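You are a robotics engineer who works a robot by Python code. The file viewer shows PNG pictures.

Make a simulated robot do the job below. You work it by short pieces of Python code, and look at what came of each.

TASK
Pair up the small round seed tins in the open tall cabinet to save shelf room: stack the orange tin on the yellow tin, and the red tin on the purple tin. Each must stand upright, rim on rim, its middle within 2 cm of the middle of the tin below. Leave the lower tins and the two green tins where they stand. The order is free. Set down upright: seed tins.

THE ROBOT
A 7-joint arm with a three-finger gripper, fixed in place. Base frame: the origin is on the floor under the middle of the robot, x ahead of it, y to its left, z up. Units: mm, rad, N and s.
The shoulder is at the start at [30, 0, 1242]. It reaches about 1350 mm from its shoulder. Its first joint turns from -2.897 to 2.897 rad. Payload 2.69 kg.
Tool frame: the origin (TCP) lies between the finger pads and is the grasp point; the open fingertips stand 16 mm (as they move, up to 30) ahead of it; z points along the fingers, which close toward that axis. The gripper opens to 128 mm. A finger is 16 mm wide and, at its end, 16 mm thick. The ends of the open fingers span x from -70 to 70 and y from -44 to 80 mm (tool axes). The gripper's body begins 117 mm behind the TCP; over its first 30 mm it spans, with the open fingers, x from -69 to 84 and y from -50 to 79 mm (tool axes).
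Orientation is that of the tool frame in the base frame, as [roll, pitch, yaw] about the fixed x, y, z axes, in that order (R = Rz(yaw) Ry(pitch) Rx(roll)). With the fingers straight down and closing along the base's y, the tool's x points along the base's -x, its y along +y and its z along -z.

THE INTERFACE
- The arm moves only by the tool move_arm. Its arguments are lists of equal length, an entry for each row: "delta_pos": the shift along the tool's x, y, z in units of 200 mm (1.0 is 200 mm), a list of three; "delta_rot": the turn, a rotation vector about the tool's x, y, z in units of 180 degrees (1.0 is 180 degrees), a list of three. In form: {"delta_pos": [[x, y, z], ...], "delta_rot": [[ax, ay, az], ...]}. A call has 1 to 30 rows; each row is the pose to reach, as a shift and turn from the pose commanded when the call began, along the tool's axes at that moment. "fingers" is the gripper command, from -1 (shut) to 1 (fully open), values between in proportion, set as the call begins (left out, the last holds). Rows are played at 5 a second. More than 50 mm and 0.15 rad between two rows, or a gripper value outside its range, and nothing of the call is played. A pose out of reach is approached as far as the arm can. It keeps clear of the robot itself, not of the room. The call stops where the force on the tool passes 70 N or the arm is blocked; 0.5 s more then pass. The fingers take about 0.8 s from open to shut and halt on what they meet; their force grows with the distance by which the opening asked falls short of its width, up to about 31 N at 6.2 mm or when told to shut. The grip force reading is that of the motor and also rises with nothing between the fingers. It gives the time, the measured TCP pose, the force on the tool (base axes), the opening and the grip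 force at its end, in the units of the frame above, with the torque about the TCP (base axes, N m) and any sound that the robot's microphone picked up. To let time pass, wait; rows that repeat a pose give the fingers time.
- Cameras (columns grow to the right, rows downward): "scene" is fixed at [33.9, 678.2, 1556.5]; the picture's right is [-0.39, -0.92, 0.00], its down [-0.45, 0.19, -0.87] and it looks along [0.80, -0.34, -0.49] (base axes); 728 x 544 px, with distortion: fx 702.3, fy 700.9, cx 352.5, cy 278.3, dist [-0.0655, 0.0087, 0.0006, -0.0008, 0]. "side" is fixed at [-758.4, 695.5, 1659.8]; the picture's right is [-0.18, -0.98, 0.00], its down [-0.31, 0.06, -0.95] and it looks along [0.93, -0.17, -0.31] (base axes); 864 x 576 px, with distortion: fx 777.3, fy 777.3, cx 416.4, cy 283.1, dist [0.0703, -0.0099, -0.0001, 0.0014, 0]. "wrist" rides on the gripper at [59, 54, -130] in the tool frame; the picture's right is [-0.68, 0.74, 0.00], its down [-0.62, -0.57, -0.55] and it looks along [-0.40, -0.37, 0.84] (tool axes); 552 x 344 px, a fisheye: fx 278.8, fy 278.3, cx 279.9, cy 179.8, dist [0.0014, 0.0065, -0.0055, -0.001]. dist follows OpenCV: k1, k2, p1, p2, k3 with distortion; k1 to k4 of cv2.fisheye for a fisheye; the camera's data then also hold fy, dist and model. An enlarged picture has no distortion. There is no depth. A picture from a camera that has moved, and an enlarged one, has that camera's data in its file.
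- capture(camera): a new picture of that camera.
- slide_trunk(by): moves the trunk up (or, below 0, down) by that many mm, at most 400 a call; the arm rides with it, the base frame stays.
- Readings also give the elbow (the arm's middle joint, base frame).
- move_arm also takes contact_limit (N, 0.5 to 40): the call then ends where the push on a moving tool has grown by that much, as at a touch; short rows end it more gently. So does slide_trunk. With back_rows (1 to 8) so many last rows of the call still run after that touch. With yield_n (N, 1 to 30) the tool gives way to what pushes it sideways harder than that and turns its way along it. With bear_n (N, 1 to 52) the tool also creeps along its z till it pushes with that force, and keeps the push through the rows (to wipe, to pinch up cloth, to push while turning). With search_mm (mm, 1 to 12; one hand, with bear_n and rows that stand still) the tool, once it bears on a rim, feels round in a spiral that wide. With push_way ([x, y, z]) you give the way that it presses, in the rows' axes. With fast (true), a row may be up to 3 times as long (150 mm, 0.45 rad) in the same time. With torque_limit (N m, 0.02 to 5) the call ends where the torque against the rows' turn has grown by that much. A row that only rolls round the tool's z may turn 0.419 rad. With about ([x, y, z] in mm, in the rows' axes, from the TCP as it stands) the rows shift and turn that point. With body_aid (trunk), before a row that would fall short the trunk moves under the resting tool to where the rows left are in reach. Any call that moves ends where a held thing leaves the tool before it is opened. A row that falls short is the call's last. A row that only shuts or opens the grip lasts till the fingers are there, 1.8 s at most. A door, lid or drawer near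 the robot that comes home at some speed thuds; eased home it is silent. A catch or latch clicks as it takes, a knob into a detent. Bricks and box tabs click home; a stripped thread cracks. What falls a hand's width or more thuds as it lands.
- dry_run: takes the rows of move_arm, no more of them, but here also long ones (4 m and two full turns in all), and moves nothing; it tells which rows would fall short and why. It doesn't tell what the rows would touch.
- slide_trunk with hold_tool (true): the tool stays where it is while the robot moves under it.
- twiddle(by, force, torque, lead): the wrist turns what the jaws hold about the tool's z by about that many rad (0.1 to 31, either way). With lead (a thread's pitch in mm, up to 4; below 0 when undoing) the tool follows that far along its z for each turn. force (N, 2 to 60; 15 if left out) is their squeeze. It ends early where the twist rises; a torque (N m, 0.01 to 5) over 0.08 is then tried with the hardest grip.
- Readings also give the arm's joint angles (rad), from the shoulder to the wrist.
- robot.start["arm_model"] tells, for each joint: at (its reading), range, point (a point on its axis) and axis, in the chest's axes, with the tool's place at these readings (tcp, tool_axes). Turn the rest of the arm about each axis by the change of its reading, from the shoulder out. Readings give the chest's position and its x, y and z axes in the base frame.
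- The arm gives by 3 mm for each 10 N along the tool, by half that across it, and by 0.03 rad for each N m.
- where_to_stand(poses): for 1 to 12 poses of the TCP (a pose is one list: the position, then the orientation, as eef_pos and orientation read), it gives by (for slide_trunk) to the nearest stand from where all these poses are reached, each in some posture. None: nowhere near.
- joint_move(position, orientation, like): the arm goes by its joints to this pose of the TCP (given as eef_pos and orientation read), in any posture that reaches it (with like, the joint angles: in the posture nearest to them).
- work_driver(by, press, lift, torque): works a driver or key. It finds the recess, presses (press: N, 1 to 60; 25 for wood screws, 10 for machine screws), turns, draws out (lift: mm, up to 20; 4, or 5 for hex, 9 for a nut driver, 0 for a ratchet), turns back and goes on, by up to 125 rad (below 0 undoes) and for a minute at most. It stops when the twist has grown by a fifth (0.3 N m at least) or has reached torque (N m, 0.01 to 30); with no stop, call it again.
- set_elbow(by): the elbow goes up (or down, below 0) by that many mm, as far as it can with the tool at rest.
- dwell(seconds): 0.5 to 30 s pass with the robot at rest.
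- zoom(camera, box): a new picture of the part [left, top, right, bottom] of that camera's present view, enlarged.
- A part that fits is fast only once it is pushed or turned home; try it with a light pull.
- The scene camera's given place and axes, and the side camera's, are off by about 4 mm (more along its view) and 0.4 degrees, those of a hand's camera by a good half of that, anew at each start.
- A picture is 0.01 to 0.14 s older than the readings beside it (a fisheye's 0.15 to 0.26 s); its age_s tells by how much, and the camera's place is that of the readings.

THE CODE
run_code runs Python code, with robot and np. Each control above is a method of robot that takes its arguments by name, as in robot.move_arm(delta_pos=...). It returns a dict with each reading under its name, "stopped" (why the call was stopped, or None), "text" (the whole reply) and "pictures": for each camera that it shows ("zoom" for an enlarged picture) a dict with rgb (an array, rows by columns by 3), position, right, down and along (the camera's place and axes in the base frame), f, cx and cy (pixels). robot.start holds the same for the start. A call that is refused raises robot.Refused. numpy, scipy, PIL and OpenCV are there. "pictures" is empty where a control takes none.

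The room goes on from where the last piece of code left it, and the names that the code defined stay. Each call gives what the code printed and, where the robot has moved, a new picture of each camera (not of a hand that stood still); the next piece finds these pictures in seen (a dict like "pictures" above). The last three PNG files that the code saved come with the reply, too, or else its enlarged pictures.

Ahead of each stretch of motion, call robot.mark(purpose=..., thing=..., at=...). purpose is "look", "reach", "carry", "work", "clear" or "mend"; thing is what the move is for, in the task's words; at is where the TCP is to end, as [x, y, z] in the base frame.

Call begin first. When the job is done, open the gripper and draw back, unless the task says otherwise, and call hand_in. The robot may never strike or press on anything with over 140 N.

Request:
begin()

```text
The code runs in /workdir/runs/start0.
clock: 0.0
eef_pos: [470.8, 356.9, 1299.5]
orientation: [3.14, 0.0, 3.141]
force: [0.5, 0.4, 0.3]
moment: [-0.02, -0.02, -0.01]
gripper_width: 127.9
finger_force: 0.0
joint angles: [-0.679, -0.195, 0.559, 1.646, 0.0, 1.133, 0.679]
elbow: [99.4, 52.4, 1755.2]
trunk travel left (down, up): [-189.0, 161.0]
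chest position: [-0.9, 0.8, 1241.0]
chest axes: [[1.0, 0.0002, -0.0001], [-0.0002, 1.0, -0.0001], [0.0001, 0.0001, 1.0]]
at 0 s; pictures: scene, wrist, side
```

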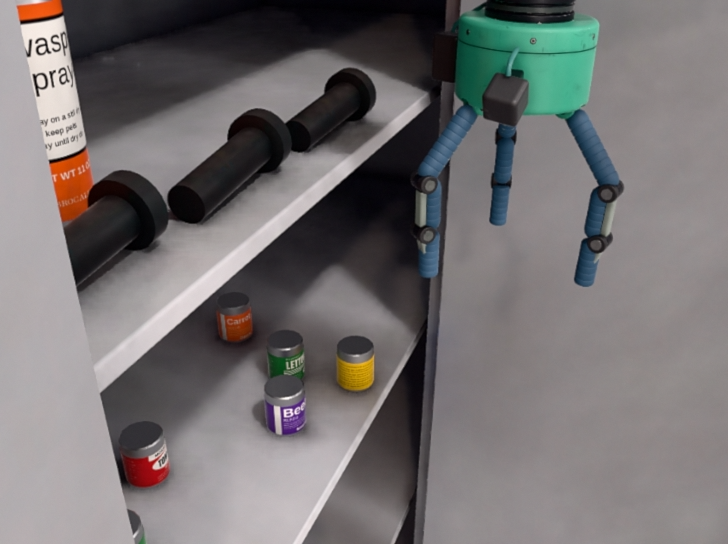

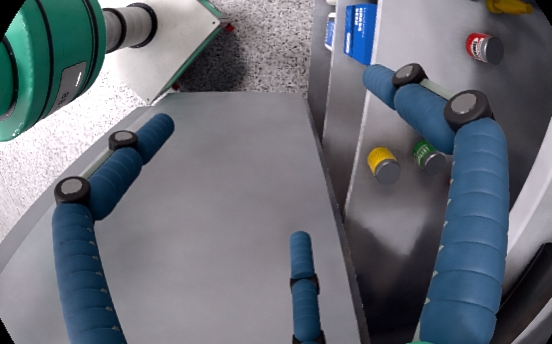

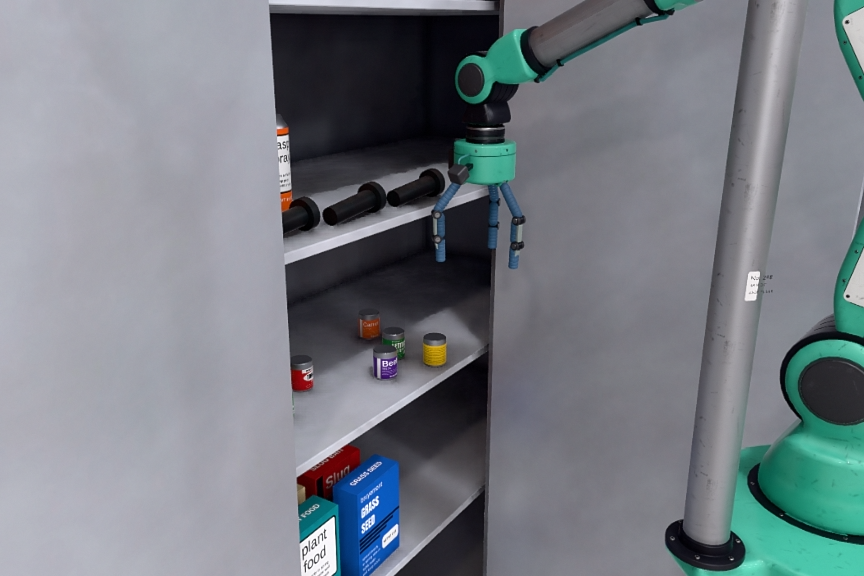

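```python
print(robot.start.keys())
print(robot.start['arm_model'])
for k,p in robot.start['pictures'].items():
    print(k,{a:b for a,b in p.items() if a!='rgb'})
z1=robot.zoom(camera='scene',box=[200,270,400,450])
z2=robot.zoom(camera='side',box=[280,290,470,430])
z3=robot.zoom(camera='wrist',box=[330,0,552,200])
for z in (z1,z2,z3):
    print({a:b for a,b in z['pictures']['zoom'].items() if a!='rgb'}, z['pictures']['zoom']['rgb'].shape)
```

```text
dict_keys(['stopped', 'text', 'clock', 'eef_pos', 'orientation', 'force', 'moment', 'gripper_width', 'finger_force', 'joint angles', 'elbow', 'trunk travel left (down, up)', 'chest position', 'chest axes', 'pictures', 'arm_model'])
{'at': [-0.67946, -0.19478, 0.5592, 1.64497, 0.0, 1.1322, 0.67928], 'range': [[-2.86234, 2.86234], [-1.46608, 2.05949], [-0.45379, 1.65806], [0.03491, 2.56563], [-2.86234, 2.86234], [-2.00713, 2.00713], [-3.00197, 3.00197]], 'point': [[29.9, -0.1, -177.7], [29.9, -0.1, 0.3], [-11.6, -33.6, 270.7], [97.6, 54.5, 512.1], [227.1, 159.2, 483.7], [470.7, 356.0, 336.8], [470.7, 356.0, 266.8]], 'axis': [[0.0001, 0.0001, -1.0], [-0.6284, 0.7779, 0.0], [-0.6284, 0.7779, 0.0], [-0.6284, 0.7779, 0.0], [0.7042, 0.5689, -0.4247], [-0.6284, 0.7779, 0.0], [0.0, 0.0, -1.0]], 'slides': [False, False, False, False, False, False, False], 'tcp': [470.7, 356.0, 56.8], 'tool_axes': [[-1.0, -0.0003, 0.0], [-0.0003, 1.0, 0.0], [0.0, 0.0, -1.0]]}
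scene {'position': array([  33.9,  678.2, 1556.5]), 'right': array([-0.3885, -0.9214,  0.    ]), 'down': array([-0.4529,  0.1909, -0.8709]), 'along': array([ 0.8025, -0.3383, -0.4915]), 'f': 702.3, 'cx': 352.5, 'cy': 278.3, 'fy': 700.9, 'dist': array([-0.0655,  0.0087,  0.0006, -0.0008,  0.    ]), 'model': 'radial', 'age_s': 0.02}
wrist {'position': array([ 411.1,  410.4, 1428.8]), 'right': array([ 6.76e-01,  7.37e-01, -3.00e-04]), 'down': array([ 0.6166, -0.5654,  0.5477]), 'along': array([ 0.4035, -0.3704, -0.8367]), 'f': 278.8, 'cx': 279.9, 'cy': 179.8, 'fy': 278.3, 'dist': array([ 0.0014,  0.0065, -0.0055, -0.001 ]), 'model': 'fisheye', 'age_s': 0.213}
side {'position': array([-758.4,  695.5, 1659.8]), 'right': array([-0.1823, -0.9833,  0.    ]), 'down': array([-0.3076,  0.057 , -0.9498]), 'along': array([ 0.9339, -0.1731, -0.3128]), 'f': 777.3, 'cx': 416.4, 'cy': 283.1, 'fy': 777.3, 'dist': array([ 0.0703, -0.0099, -0.0001,  0.0014,  0.    ]), 'model': 'radial', 'age_s': 0.023}
{'position': array([  33.9,  678.2, 1556.5]), 'right': array([-0.3885, -0.9214,  0.    ]), 'down': array([-0.4529,  0.1909, -0.8709]), 'along': array([ 0.8025, -0.3383, -0.4915]), 'f': 2100.0, 'cx': 521.9, 'cy': 25.0, 'age_s': 0.02} (543, 728, 3)
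{'position': array([-758.4,  695.5, 1659.8]), 'right': array([-0.1823, -0.9833,  0.    ]), 'down': array([-0.3076,  0.057 , -0.9498]), 'along': array([ 0.9339, -0.1731, -0.3128]), 'f': 3205.4, 'cx': 602.3, 'cy': -28.4, 'age_s': 0.023} (576, 864, 3)
{'position': array([ 411.1,  410.4, 1428.8]), 'right': array([ 6.76e-01,  7.37e-01, -3.00e-04]), 'down': array([ 0.6166, -0.5654,  0.5477]), 'along': array([ 0.4035, -0.3704, -0.8367]), 'f': 244.9, 'cx': 26.7, 'cy': 524.9, 'age_s': 0.213} (552, 552, 3)
at 0 s; pictures: 002_zoom.png, 003_zoom.png, 004_zoom.png
```

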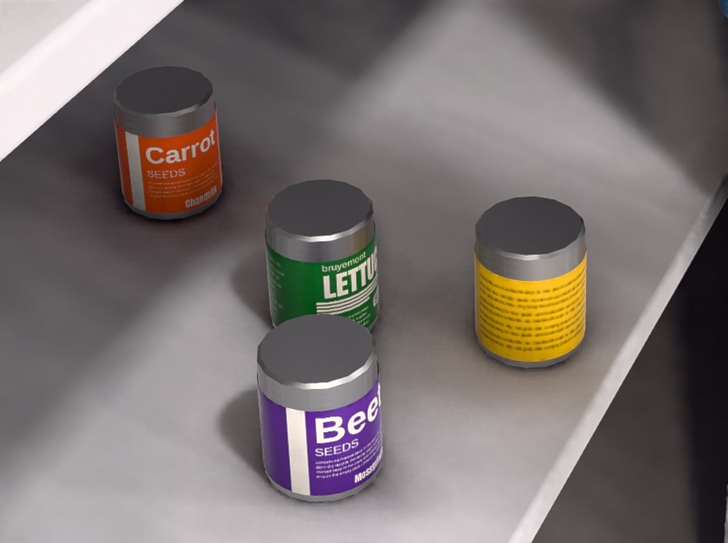

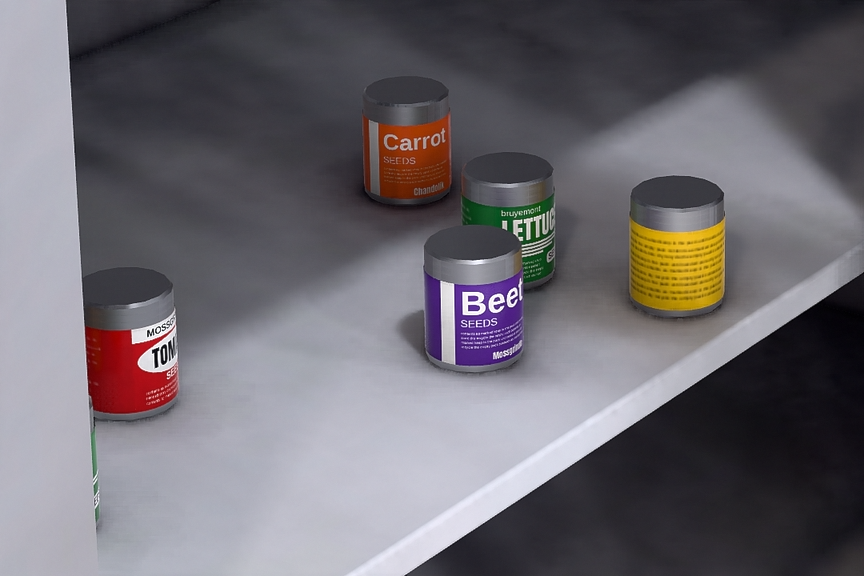

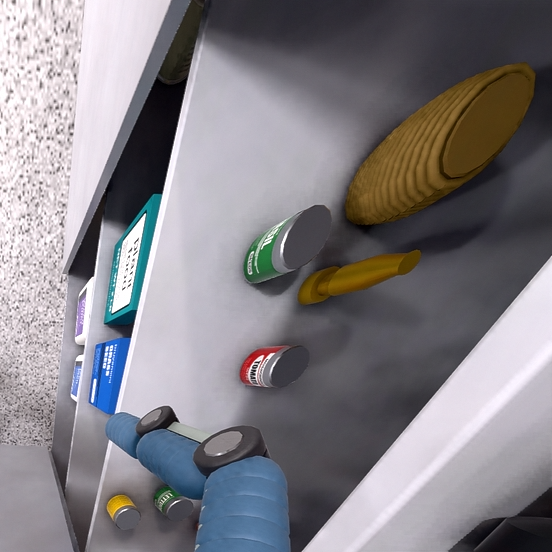

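```python
import cv2
from PIL import Image
from scipy.spatial.transform import Rotation as Rot
def ray(p,u,v):
    if 'dist' in p and p.get('dist') is not None:
        K=np.array([[p['f'],0,p['cx']],[0,p.get('fy',p['f']),p['cy']],[0,0,1.]])
        pts=np.array([[[u,v]]],float)
        if p['model']=='fisheye': x,y=cv2.fisheye.undistortPoints(pts,K,np.array(p['dist'],float))[0,0]
        else: x,y=cv2.undistortPoints(pts,K,np.array(p['dist'],float))[0,0]
    else:
        x=(u-p['cx'])/p['f']; y=(v-p['cy'])/p['f']
    d=x*np.array(p['right'])+y*np.array(p['down'])+np.array(p['along'])
    return np.array(p['position'],float), d/np.linalg.norm(d)
def proj(p,P):
    P=np.atleast_2d(np.array(P,float))
    Rm=np.array([p['right'],p['down'],p['along']])
    c=(P-p['position'])@Rm.T
    if 'dist' in p and p.get('dist') is not None:
        K=np.array([[p['f'],0,p['cx']],[0,p.get('fy',p['f']),p['cy']],[0,0,1.]])
        if p['model']=='fisheye':
            return cv2.fisheye.projectPoints(c.reshape(-1,1,3),np.zeros(3),np.zeros(3),K,np.array(p['dist'],float))[0].reshape(-1,2)
        return cv2.projectPoints(c,np.zeros(3),np.zeros(3),K,np.array(p['dist'],float))[0].reshape(-1,2)
    return np.c_[c[:,0]/c[:,2]*p['f']+p['cx'],c[:,1]/c[:,2]*p['f']+p['cy']]
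def tri(rays):
    A=np.zeros((3,3));b=np.zeros(3)
    for o,d in rays:
        M=np.eye(3)-np.outer(d,d);A+=M;b+=M@o
    X=np.linalg.solve(A,b)
    return X,[round(float(np.linalg.norm(np.cross(X-o,d))),1) for o,d in rays]
def onz(r,z):
    o,d=r; return o+d*(z-o[2])/d[2]
S=robot.start['pictures']
Z1,Z2,Z3=[z['pictures']['zoom'] for z in (z1,z2,z3)]
obs={'orange':[(Z1,163,90),(Z2,406,90)],'green':[(Z1,320,207),(Z2,507,167),(Z3,179,509)],'yellow':[(Z1,530,225),(Z2,677,192),(Z3,126,518)],'purple':[(Z1,317,348),(Z2,473,243)],'red':[(Z2,125,286),(Z3,290,366),(S['scene'],141,435)]}
for k,o in obs.items():
    print(k,tri([ray(*a) for a in o]), tri([ray(*a) for a in o[:2]]))
for cam,box in [('scene',[80,380,260,544]),('scene',[340,0,520,240]),('side',[250,0,560,300])]:
    z=robot.zoom(camera=cam,box=box)
    globals()['Z_'+cam+str(box[0])]=z['pictures']['zoom']
```

```text
orange (array([ 863.12867173,  505.82527712, 1054.62676825]), [2.9, 2.9]) (array([ 863.12867173,  505.82527712, 1054.62676825]), [2.9, 2.9])
green (array([ 753.1996536 ,  466.14259373, 1048.85011173]), [3.1, 2.4, 1.5]) (array([ 747.18820476,  468.18033315, 1052.44938223]), [2.5, 2.5])
yellow (array([ 707.53175458,  387.11358124, 1047.42752058]), [3.7, 2.7, 1.8]) (array([ 706.59511291,  388.33471086, 1048.37429234]), [3.1, 3.1])
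purple (array([ 659.18037976,  498.40280348, 1049.92282623]), [2.3, 2.3]) (array([ 659.18037976,  498.40280348, 1049.92282623]), [2.3, 2.3])
red (array([ 645.26601734,  664.77589243, 1045.5263464 ]), [2.2, 1.0, 2.8]) (array([ 645.06275707,  663.33648727, 1047.34028351]), [0.5, 0.5])
at 0 s; pictures: 005_zoom.png, 006_zoom.png, 007_zoom.png
```

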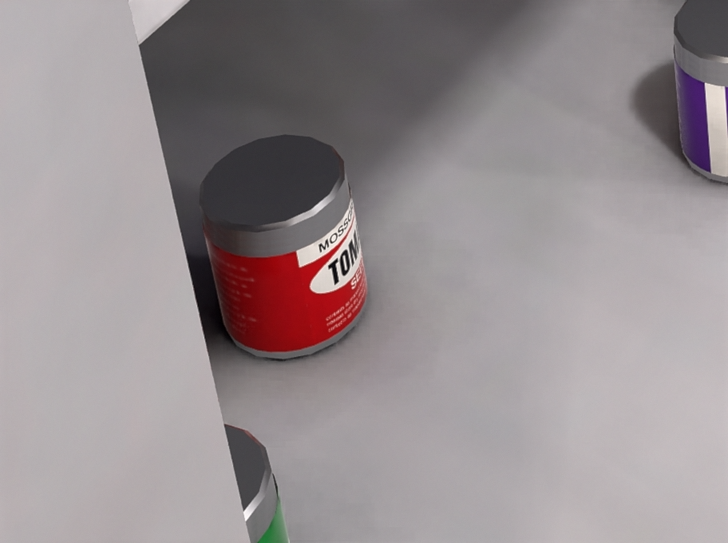

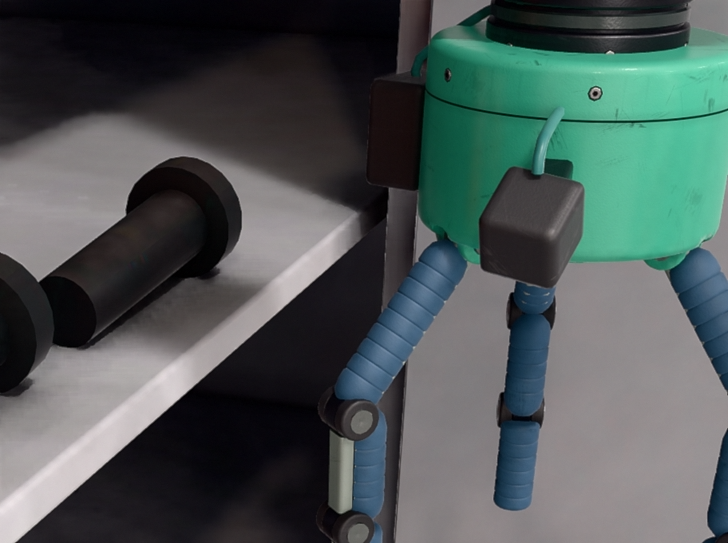

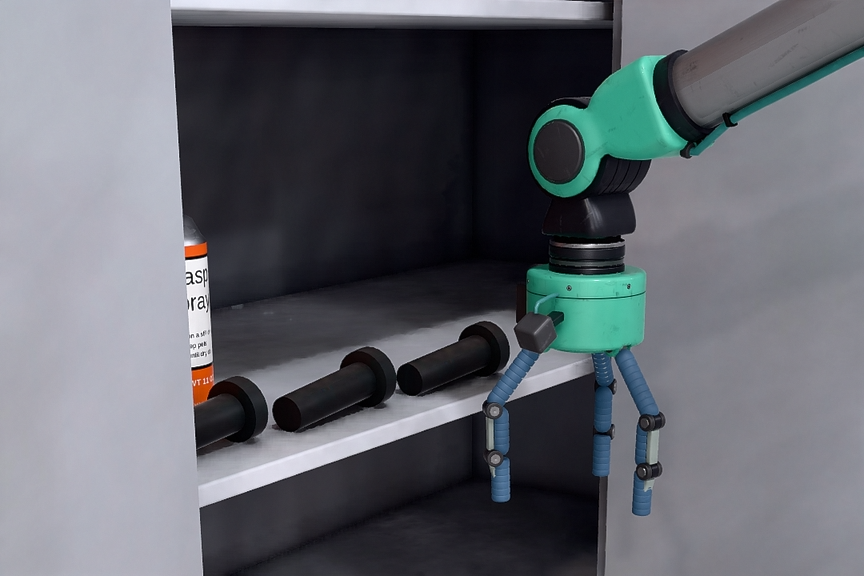

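```python
def show(p,name,s=2):
    im=Image.fromarray(p['rgb']); im.resize((im.width*s,im.height*s),Image.LANCZOS).save(name)
show(S['scene'],'a.png');show(S['side'],'b.png');show(S['wrist'],'c.png',3)
```

```text
at 0 s; pictures: a.png, b.png, c.png
```

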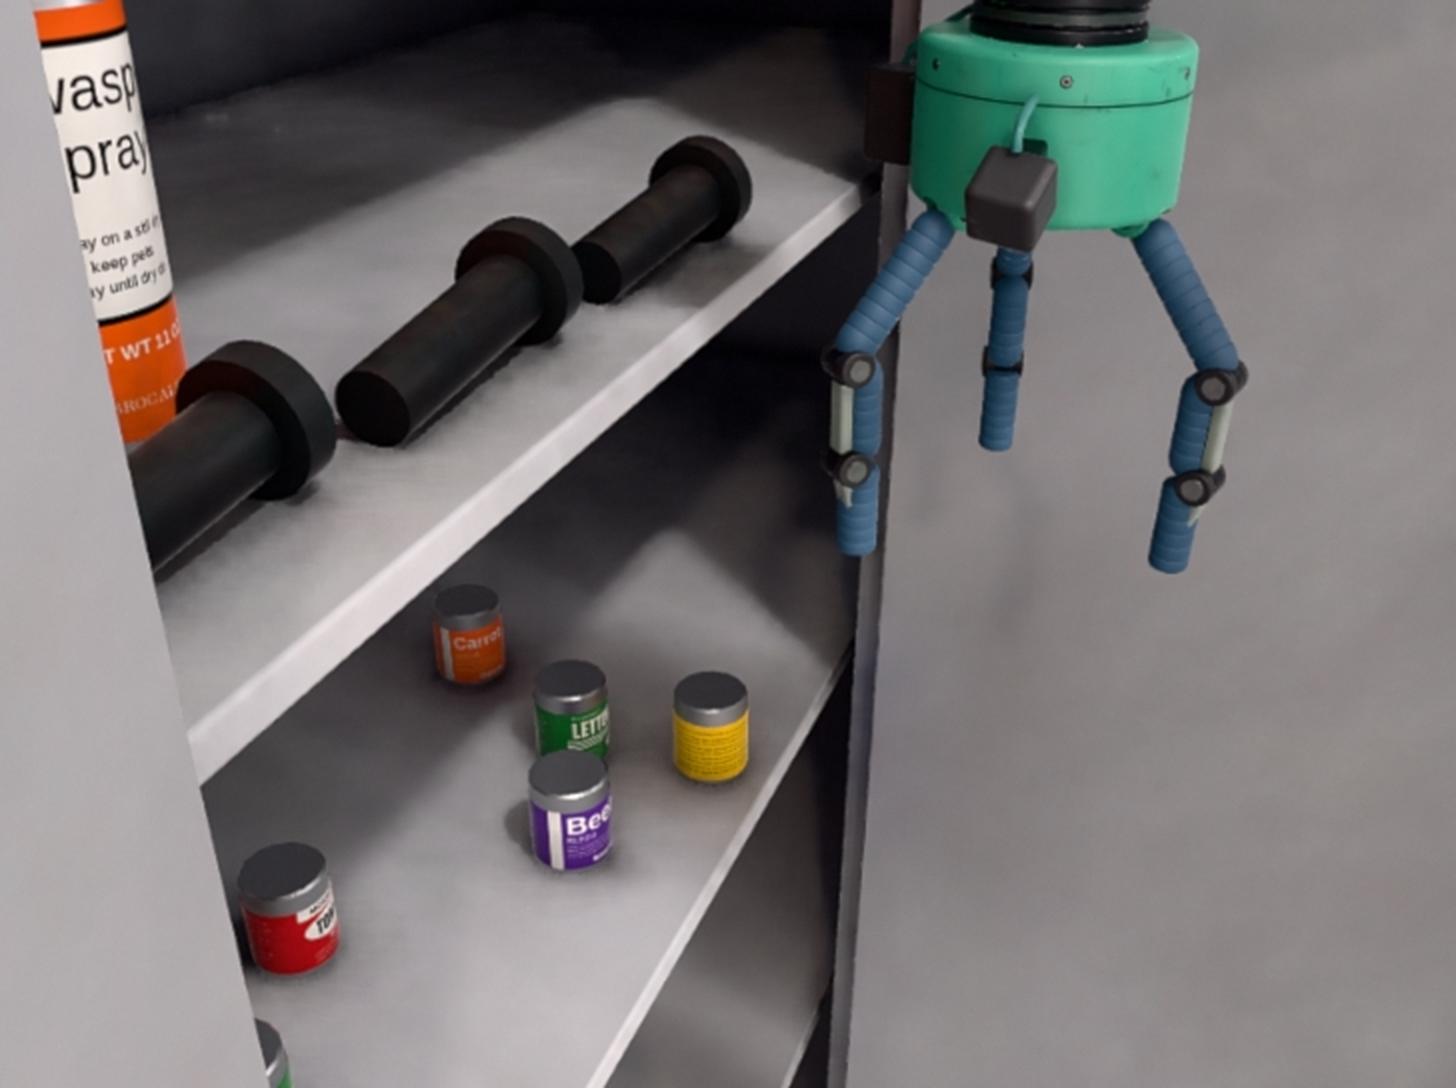

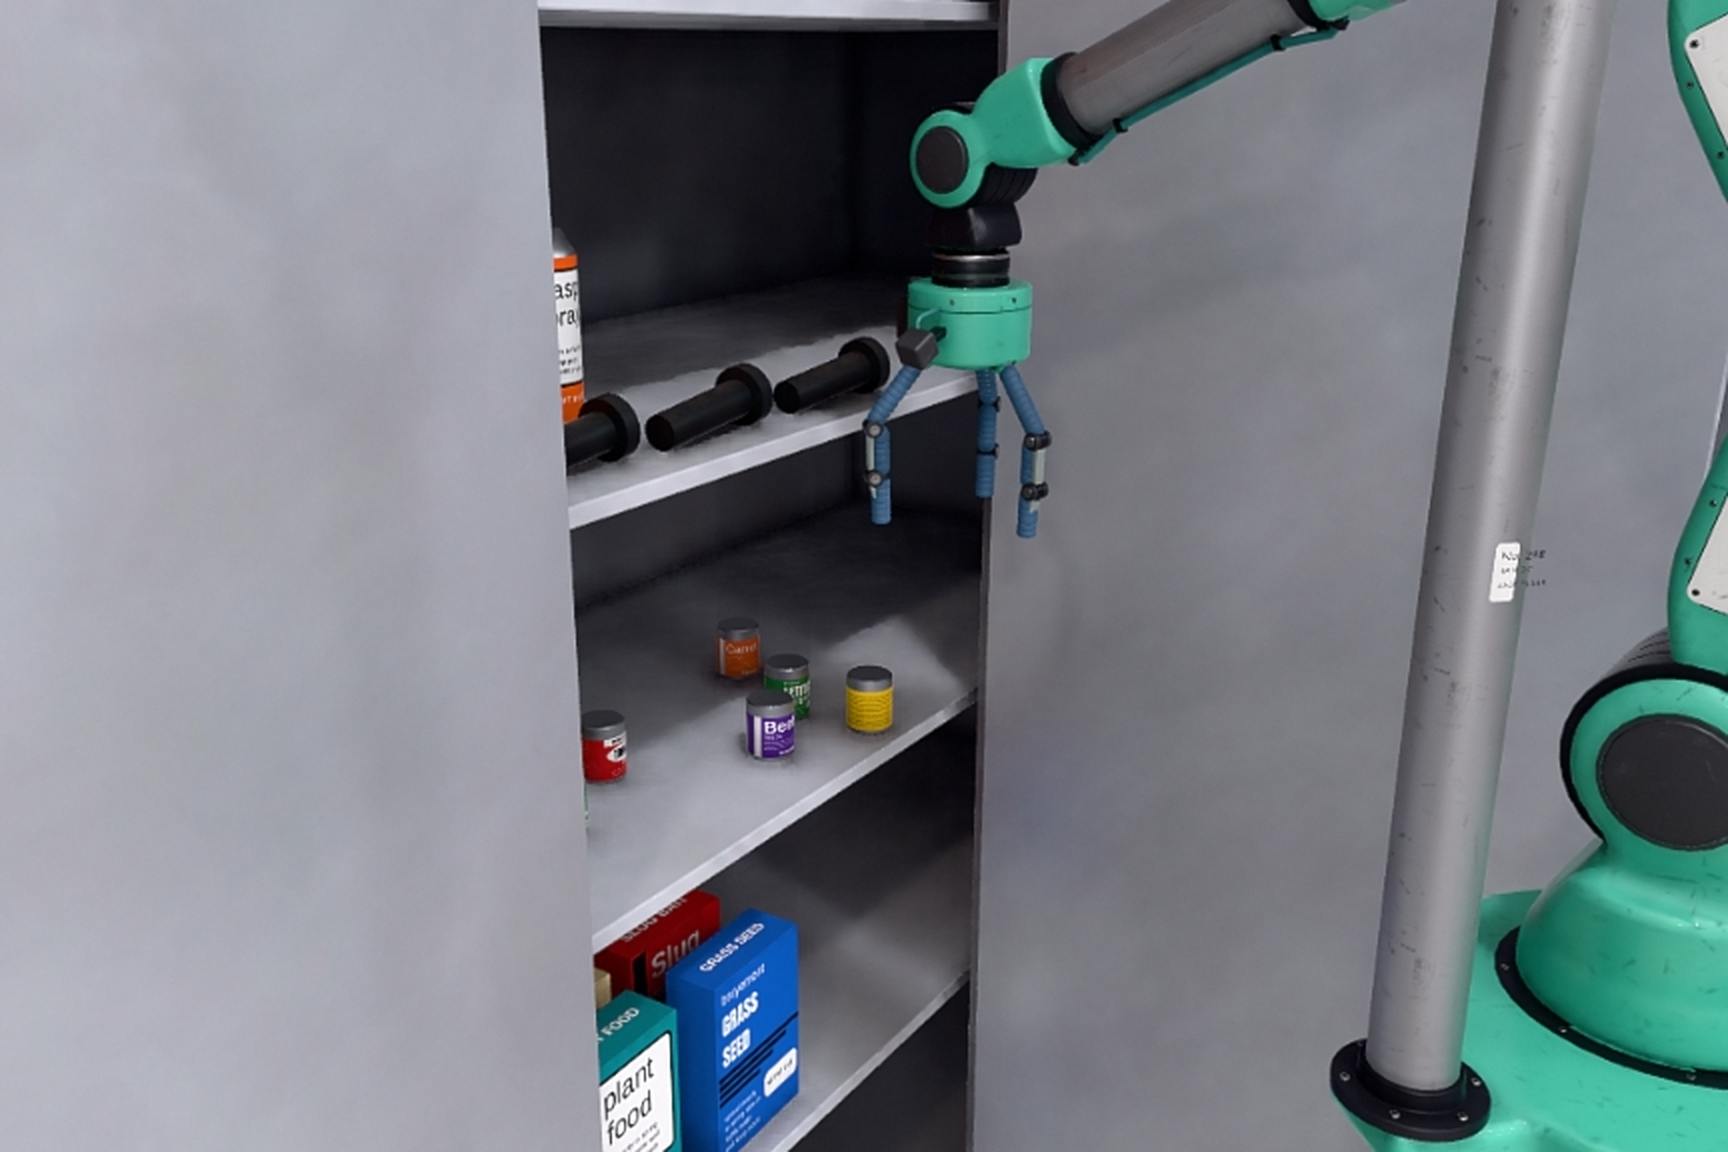

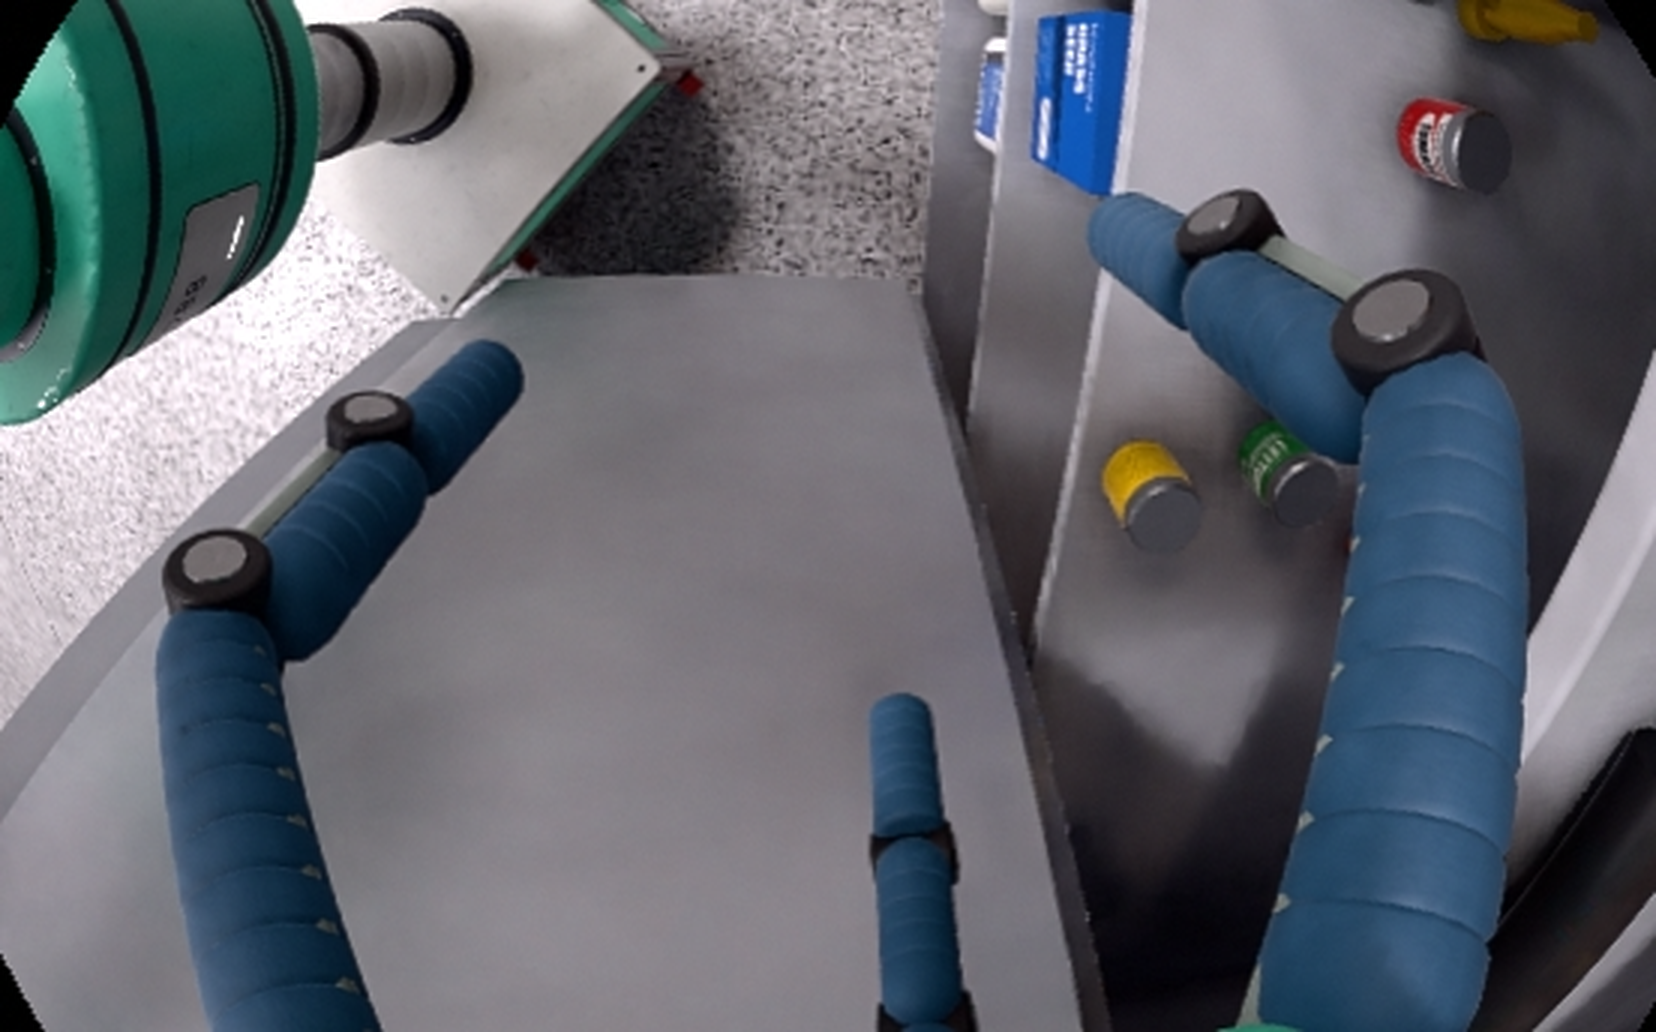

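```python
def plane(p,pts,s=1):
    rs=[ray(p,(u+0.5)/s-0.5,(v+0.5)/s-0.5) for u,v in pts]
    D=np.array([d for o,d in rs]); n=np.linalg.svd(D)[2][-1]
    return n,n@rs[0][0]
def line(pls):
    N=np.array([n for n,d in pls]);d=np.array([d for n,d in pls])
    dr=np.linalg.svd(N)[2][-1]
    x=np.linalg.lstsq(np.vstack([N,dr]),np.r_[d,dr@np.array([600,450,1000])],rcond=None)[0]
    return x.round(1),dr.round(4),(N@x-d).round(1)
# tin shelf top front edge
a=plane(S['scene'],[(588,1087),(700,865),(832,660)],2)
b=plane(Z2,[(347,575),(863,238)])
c=plane(S['wrist'],[(1148,0),(1130,180),(1100,350),(1037,640)],3)
print(line([a,b]),line([b,c]),line([a,b,c]))
# upper shelf top edge
a=plane(S['scene'],[(191,730),(540,441),(850,187)],2)
b=plane(S['side'],[(569,506),(860,415),(975,376)],2)
print('up top',line([a,b]))
a=plane(S['scene'],[(201,785),(540,486),(860,207)],2)
b=plane(S['side'],[(570,529),(860,432),(975,391)],2)
print('up bot',line([a,b]))
c=plane(Z3,[(342,551),(551,257)])
print('up bot',line([a,c]),line([a,b,c]))
# right door edges
a=plane(S['scene'],[(892,0),(857,640),(828,1087)],2)
b=plane(S['side'],[(998,10),(978,690),(966,1150)],2)
c=plane(S['wrist'],[(924,310),(1030,660),(1105,1030)],3)
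print('right hinge',line([a,b]),line([a,c]),line([b,c]))
a=plane(S['scene'],[(32,0),(200,785),(268,1087)],2)
b=plane(S['side'],[(538,0),(570,528),(602,1150)],2)
print('left',line([a,b]))
for u,v in [(920,280),(505,281),(925,300),(940,0),(460,318),(410,322)]:
    print(u,v,onz(ray(S['wrist'],u/3,v/3),0).round(),onz(ray(S['wrist'],u/3,v/3),80).round())
```

```text
(array([599.3, 449.5, 983.2]), array([-0.7195,  0.6945,  0.0094]), array([-0.,  0.])) (array([595.5, 445.4, 988.1]), array([-0.7001,  0.7139, -0.0145]), array([ 0., -0.])) (array([597.2, 447.2, 986.2]), array([-0.7087,  0.7054, -0.005 ]), array([ 1.8,  0.2, -1.7]))
up top (array([ 594.8,  440.3, 1345.2]), array([-0.7145,  0.6996,  0.0089]), array([-0.,  0.]))
up bot (array([ 591.9,  440.5, 1329.7]), array([-0.7091,  0.7051,  0.003 ]), array([-0.,  0.]))
up bot (array([ 503.7,  529. , 1329.5]), array([ 0.4011, -0.8573,  0.3227]), array([0., 0.])) (array([ 582.2,  451. , 1334.1]), array([-0.7123,  0.7009, -0.0375]), array([-3.5,  4.3, -7.7]))
right hinge (array([ 770. ,  250.8, 1000.3]), array([0.0015, 0.0027, 1.    ]), array([-0., -0.])) (array([767.9, 252. , 987.2]), array([ 0.0478, -0.024 ,  0.9986]), array([0., 0.])) (array([ 770.9,  250.6, 1009.1]), array([-0.0368,  0.0138,  0.9992]), array([ 0., -0.]))
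left (array([ 270.3,  687. , 1027. ]), array([ 8.120e-02, -4.000e-04,  9.967e-01]), array([-0.,  0.]))
920 280 [795. 248.   0.] [773. 257.  80.]
505 281 [ 270. -291.    0.] [ 277. -252.   80.]
925 300 [829. 231.   0.] [806. 241.  80.]
940 0 [447. 595.   0.] [445. 584.  80.]
460 318 [ 246. -412.    0.] [ 255. -366.   80.]
410 322 [ 170. -494.    0.] [ 183. -443.   80.]
at 0 s; pictures: none, as the robot has not moved
```

```python
a=plane(S['scene'],[(32,0),(200,785),(268,1087)],2)
b=plane(S['side'],[(538,0),(570,528),(602,1150)],2)
c=plane(Z3,[(68,272),(192,0)])
print('left',line([a,c]),line([b,c]))
s2=np.sqrt(.5)
C=np.array([[s2,s2,0],[-s2,s2,0],[0,0,1]])
uv=lambda P:C@np.array(P)
xy=lambda U:C.T@np.array(U)
print('green2',uv(onz(ray(Z3,307,237),1048)))
print('things',uv(onz(ray(Z3,312,290),990)),uv(onz(ray(Z3,375,195),990)))
ZA=robot.zoom(camera='scene',box=[400,160,630,300])['pictures']['zoom']
ZB=robot.zoom(camera='side',box=[420,0,700,190])['pictures']['zoom']
ZC=robot.zoom(camera='wrist',box=[340,40,460,140])['pictures']['zoom']
for z in (ZA,ZB,ZC): print({a:b for a,b in z.items() if a!='rgb'})
```

```text
left (array([ 315.2,  688.4, 1001.8]), array([ 0.004 , -0.0028,  1.    ]), array([-0.,  0.])) (array([ 315.8,  686.6, 1000.8]), array([3.e-03, 2.e-04, 1.e+00]), array([ 0., -0.]))
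green2 [ 870.01851036  124.13787114 1048.        ]
things [952.13471756  97.64059555 990.        ] [969.7338368  177.82127602 990.        ]
{'position': array([  33.9,  678.2, 1556.5]), 'right': array([-0.3885, -0.9214,  0.    ]), 'down': array([-0.4529,  0.1909, -0.8709]), 'along': array([ 0.8025, -0.3383, -0.4915]), 'f': 2187.5, 'cx': -148.0, 'cy': 424.2, 'age_s': 0.02}
{'position': array([-758.4,  695.5, 1659.8]), 'right': array([-0.1823, -0.9833,  0.    ]), 'down': array([-0.3076,  0.057 , -0.9498]), 'along': array([ 0.9339, -0.1731, -0.3128]), 'f': 2376.6, 'cx': -1.9, 'cy': 857.5, 'age_s': 0.023}
{'position': array([ 411.1,  410.4, 1428.8]), 'right': array([ 6.76e-01,  7.37e-01, -3.00e-04]), 'down': array([ 0.6166, -0.5654,  0.5477]), 'along': array([ 0.4035, -0.3704, -0.8367]), 'f': 890.3, 'cx': -196.5, 'cy': 631.9, 'age_s': 0.213}
at 0 s; pictures: 008_zoom.png, 009_zoom.png, 010_zoom.png
```

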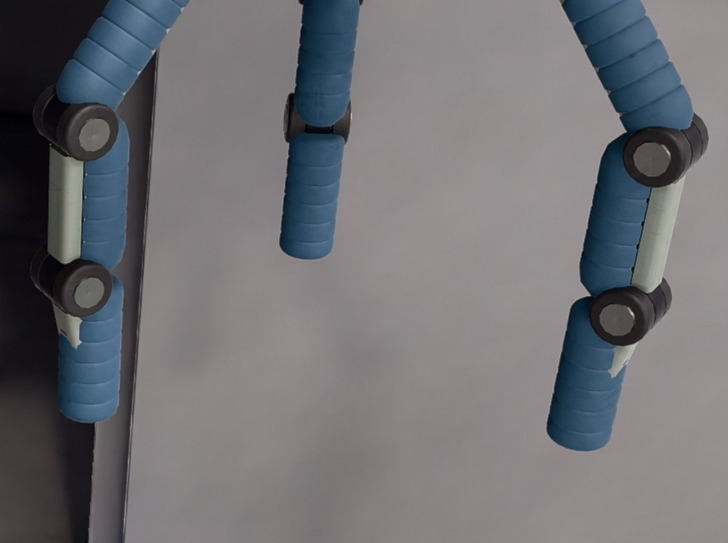

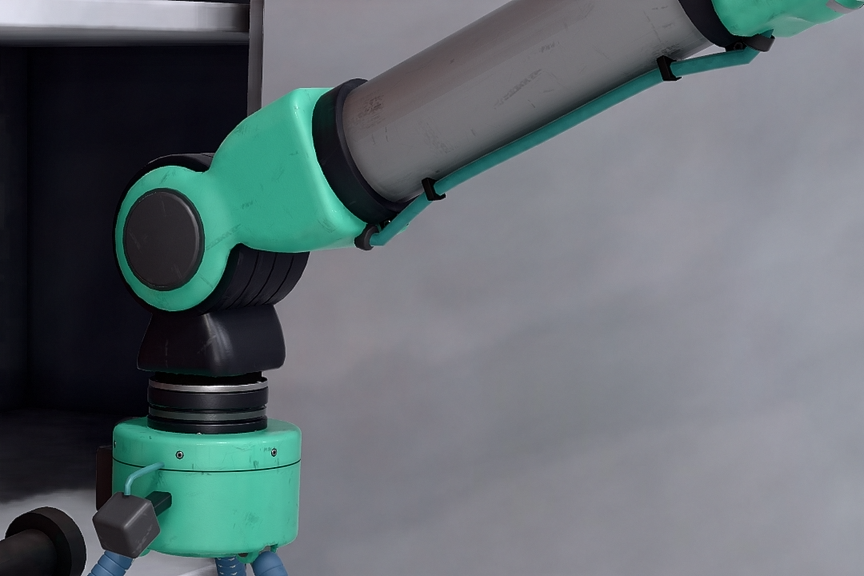

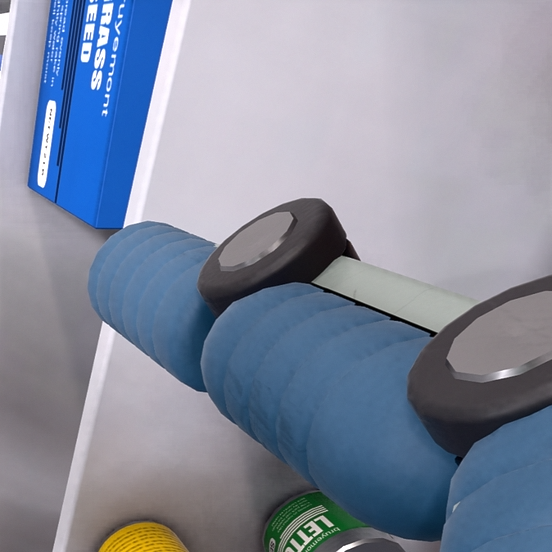

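```python
T0={'orange':(870,503,1048),'green':(753,466,1048),'yellow':(707.5,387,1048),'purple':(661,498,1048),'red':(645,665,1047)}
def zoom_at(cam,P,half,base=None):
    p=(base or S)[cam]; u,v=proj(p,P)[0]
    H,W=p['rgb'].shape[:2]
    box=[int(max(0,u-half)),int(max(0,v-half)),int(min(W,u+half)),int(min(H,v+half))]
    return robot.zoom(camera=cam,box=box)['pictures']['zoom']
ZZ={}
for k,P in T0.items():
    Pm=np.array(P)-[0,0,28]
    ZZ[k,'scene']=zoom_at('scene',Pm,45)
    ZZ[k,'side']=zoom_at('side',Pm,32)
    if k in('yellow','green','red'): ZZ[k,'wrist']=zoom_at('wrist',Pm,28)
def crop(p,w=400):
    H,W=p['rgb'].shape[:2]; x0=(W-w)//2 ; y0=(H-500)//2
    q=dict(p); q['rgb']=p['rgb'][y0:y0+500,x0:x0+w]; q['cx']=p['cx']-x0;q['cy']=p['cy']-y0
    return q
for cam in('scene','side'):
    Image.fromarray(np.hstack([crop(ZZ[k,cam])['rgb'] for k in ('orange','yellow','purple','red')])).save(cam+'_t.png')
Image.fromarray(np.hstack([ZZ[k,'wrist']['rgb'] for k in ('yellow','green','red')])).save('wrist_t.png')
```

```text
at 0 s; pictures: scene_t.png, side_t.png, wrist_t.png
```

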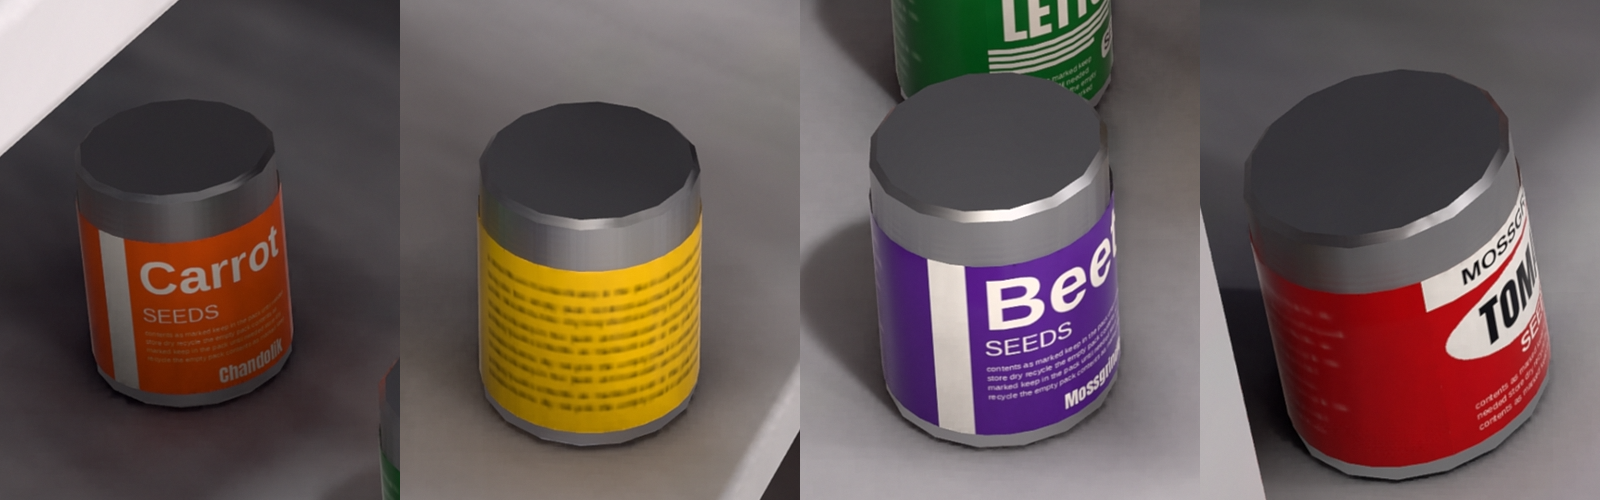

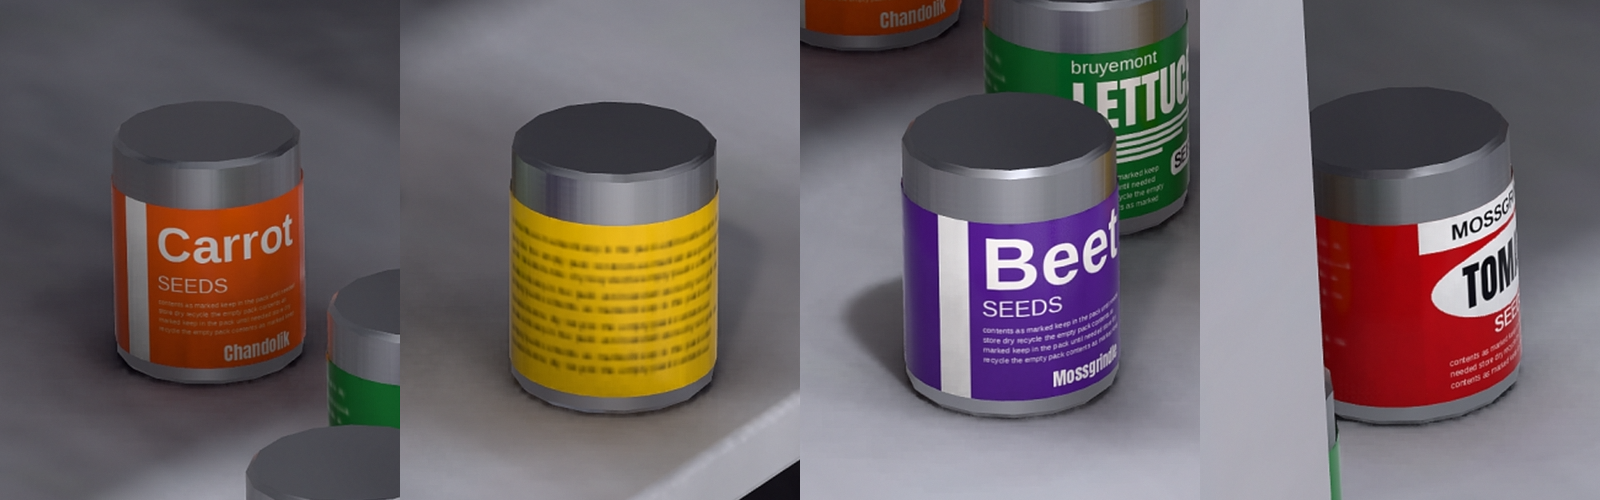

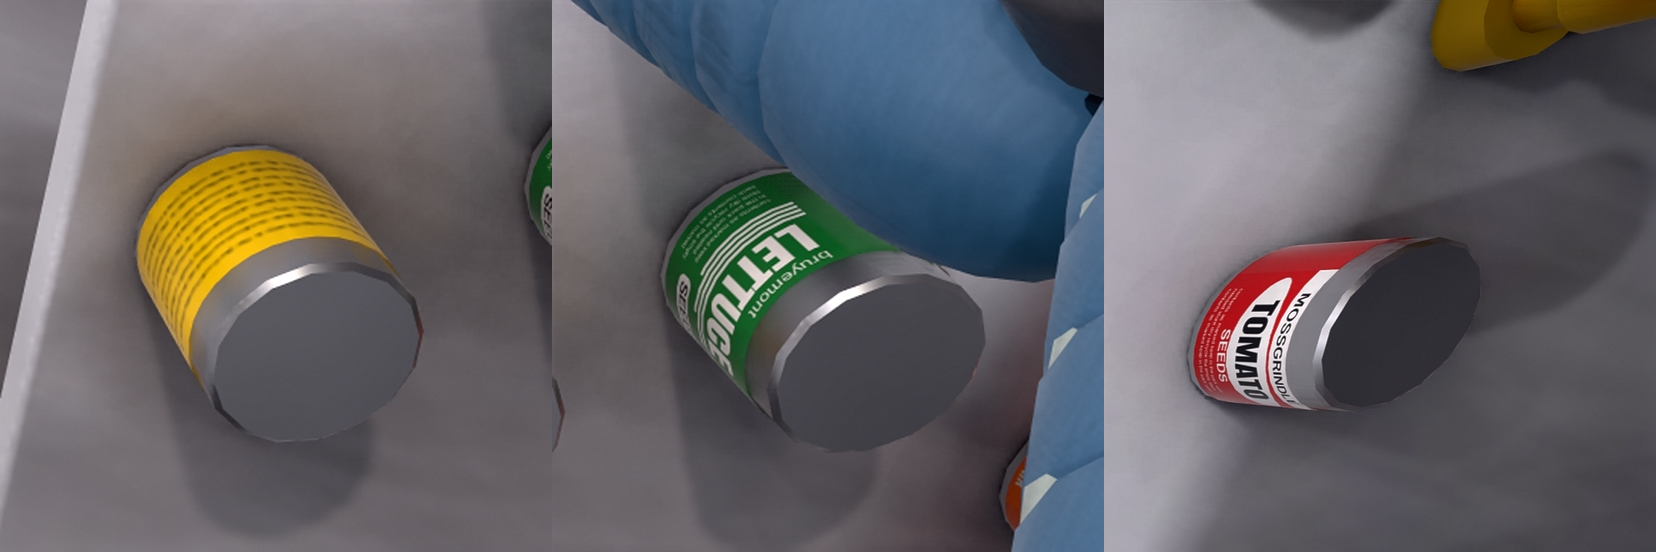

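```python
R0=Rot.from_euler('xyz',robot.start['orientation']).as_matrix(); P0=np.array(robot.start['eef_pos'])
FD=np.array([[0,1,0],[np.sqrt(3)/2,-.5,0],[-np.sqrt(3)/2,-.5,0]])
FZ={}
for i in range(3):
    P=P0+R0@(FD[i]*72+[0,0,4])
    FZ[i,'scene']=crop(zoom_at('scene',P,45));FZ[i,'side']=crop(zoom_at('side',P,32));FZ[i,'wrist']=zoom_at('wrist',P,28)
for cam in('scene','side','wrist'):
    Image.fromarray(np.hstack([FZ[i,cam]['rgb'] for i in range(3)])).save(cam+'_f.png')
```

```text
at 0 s; pictures: scene_f.png, side_f.png, wrist_f.png
```

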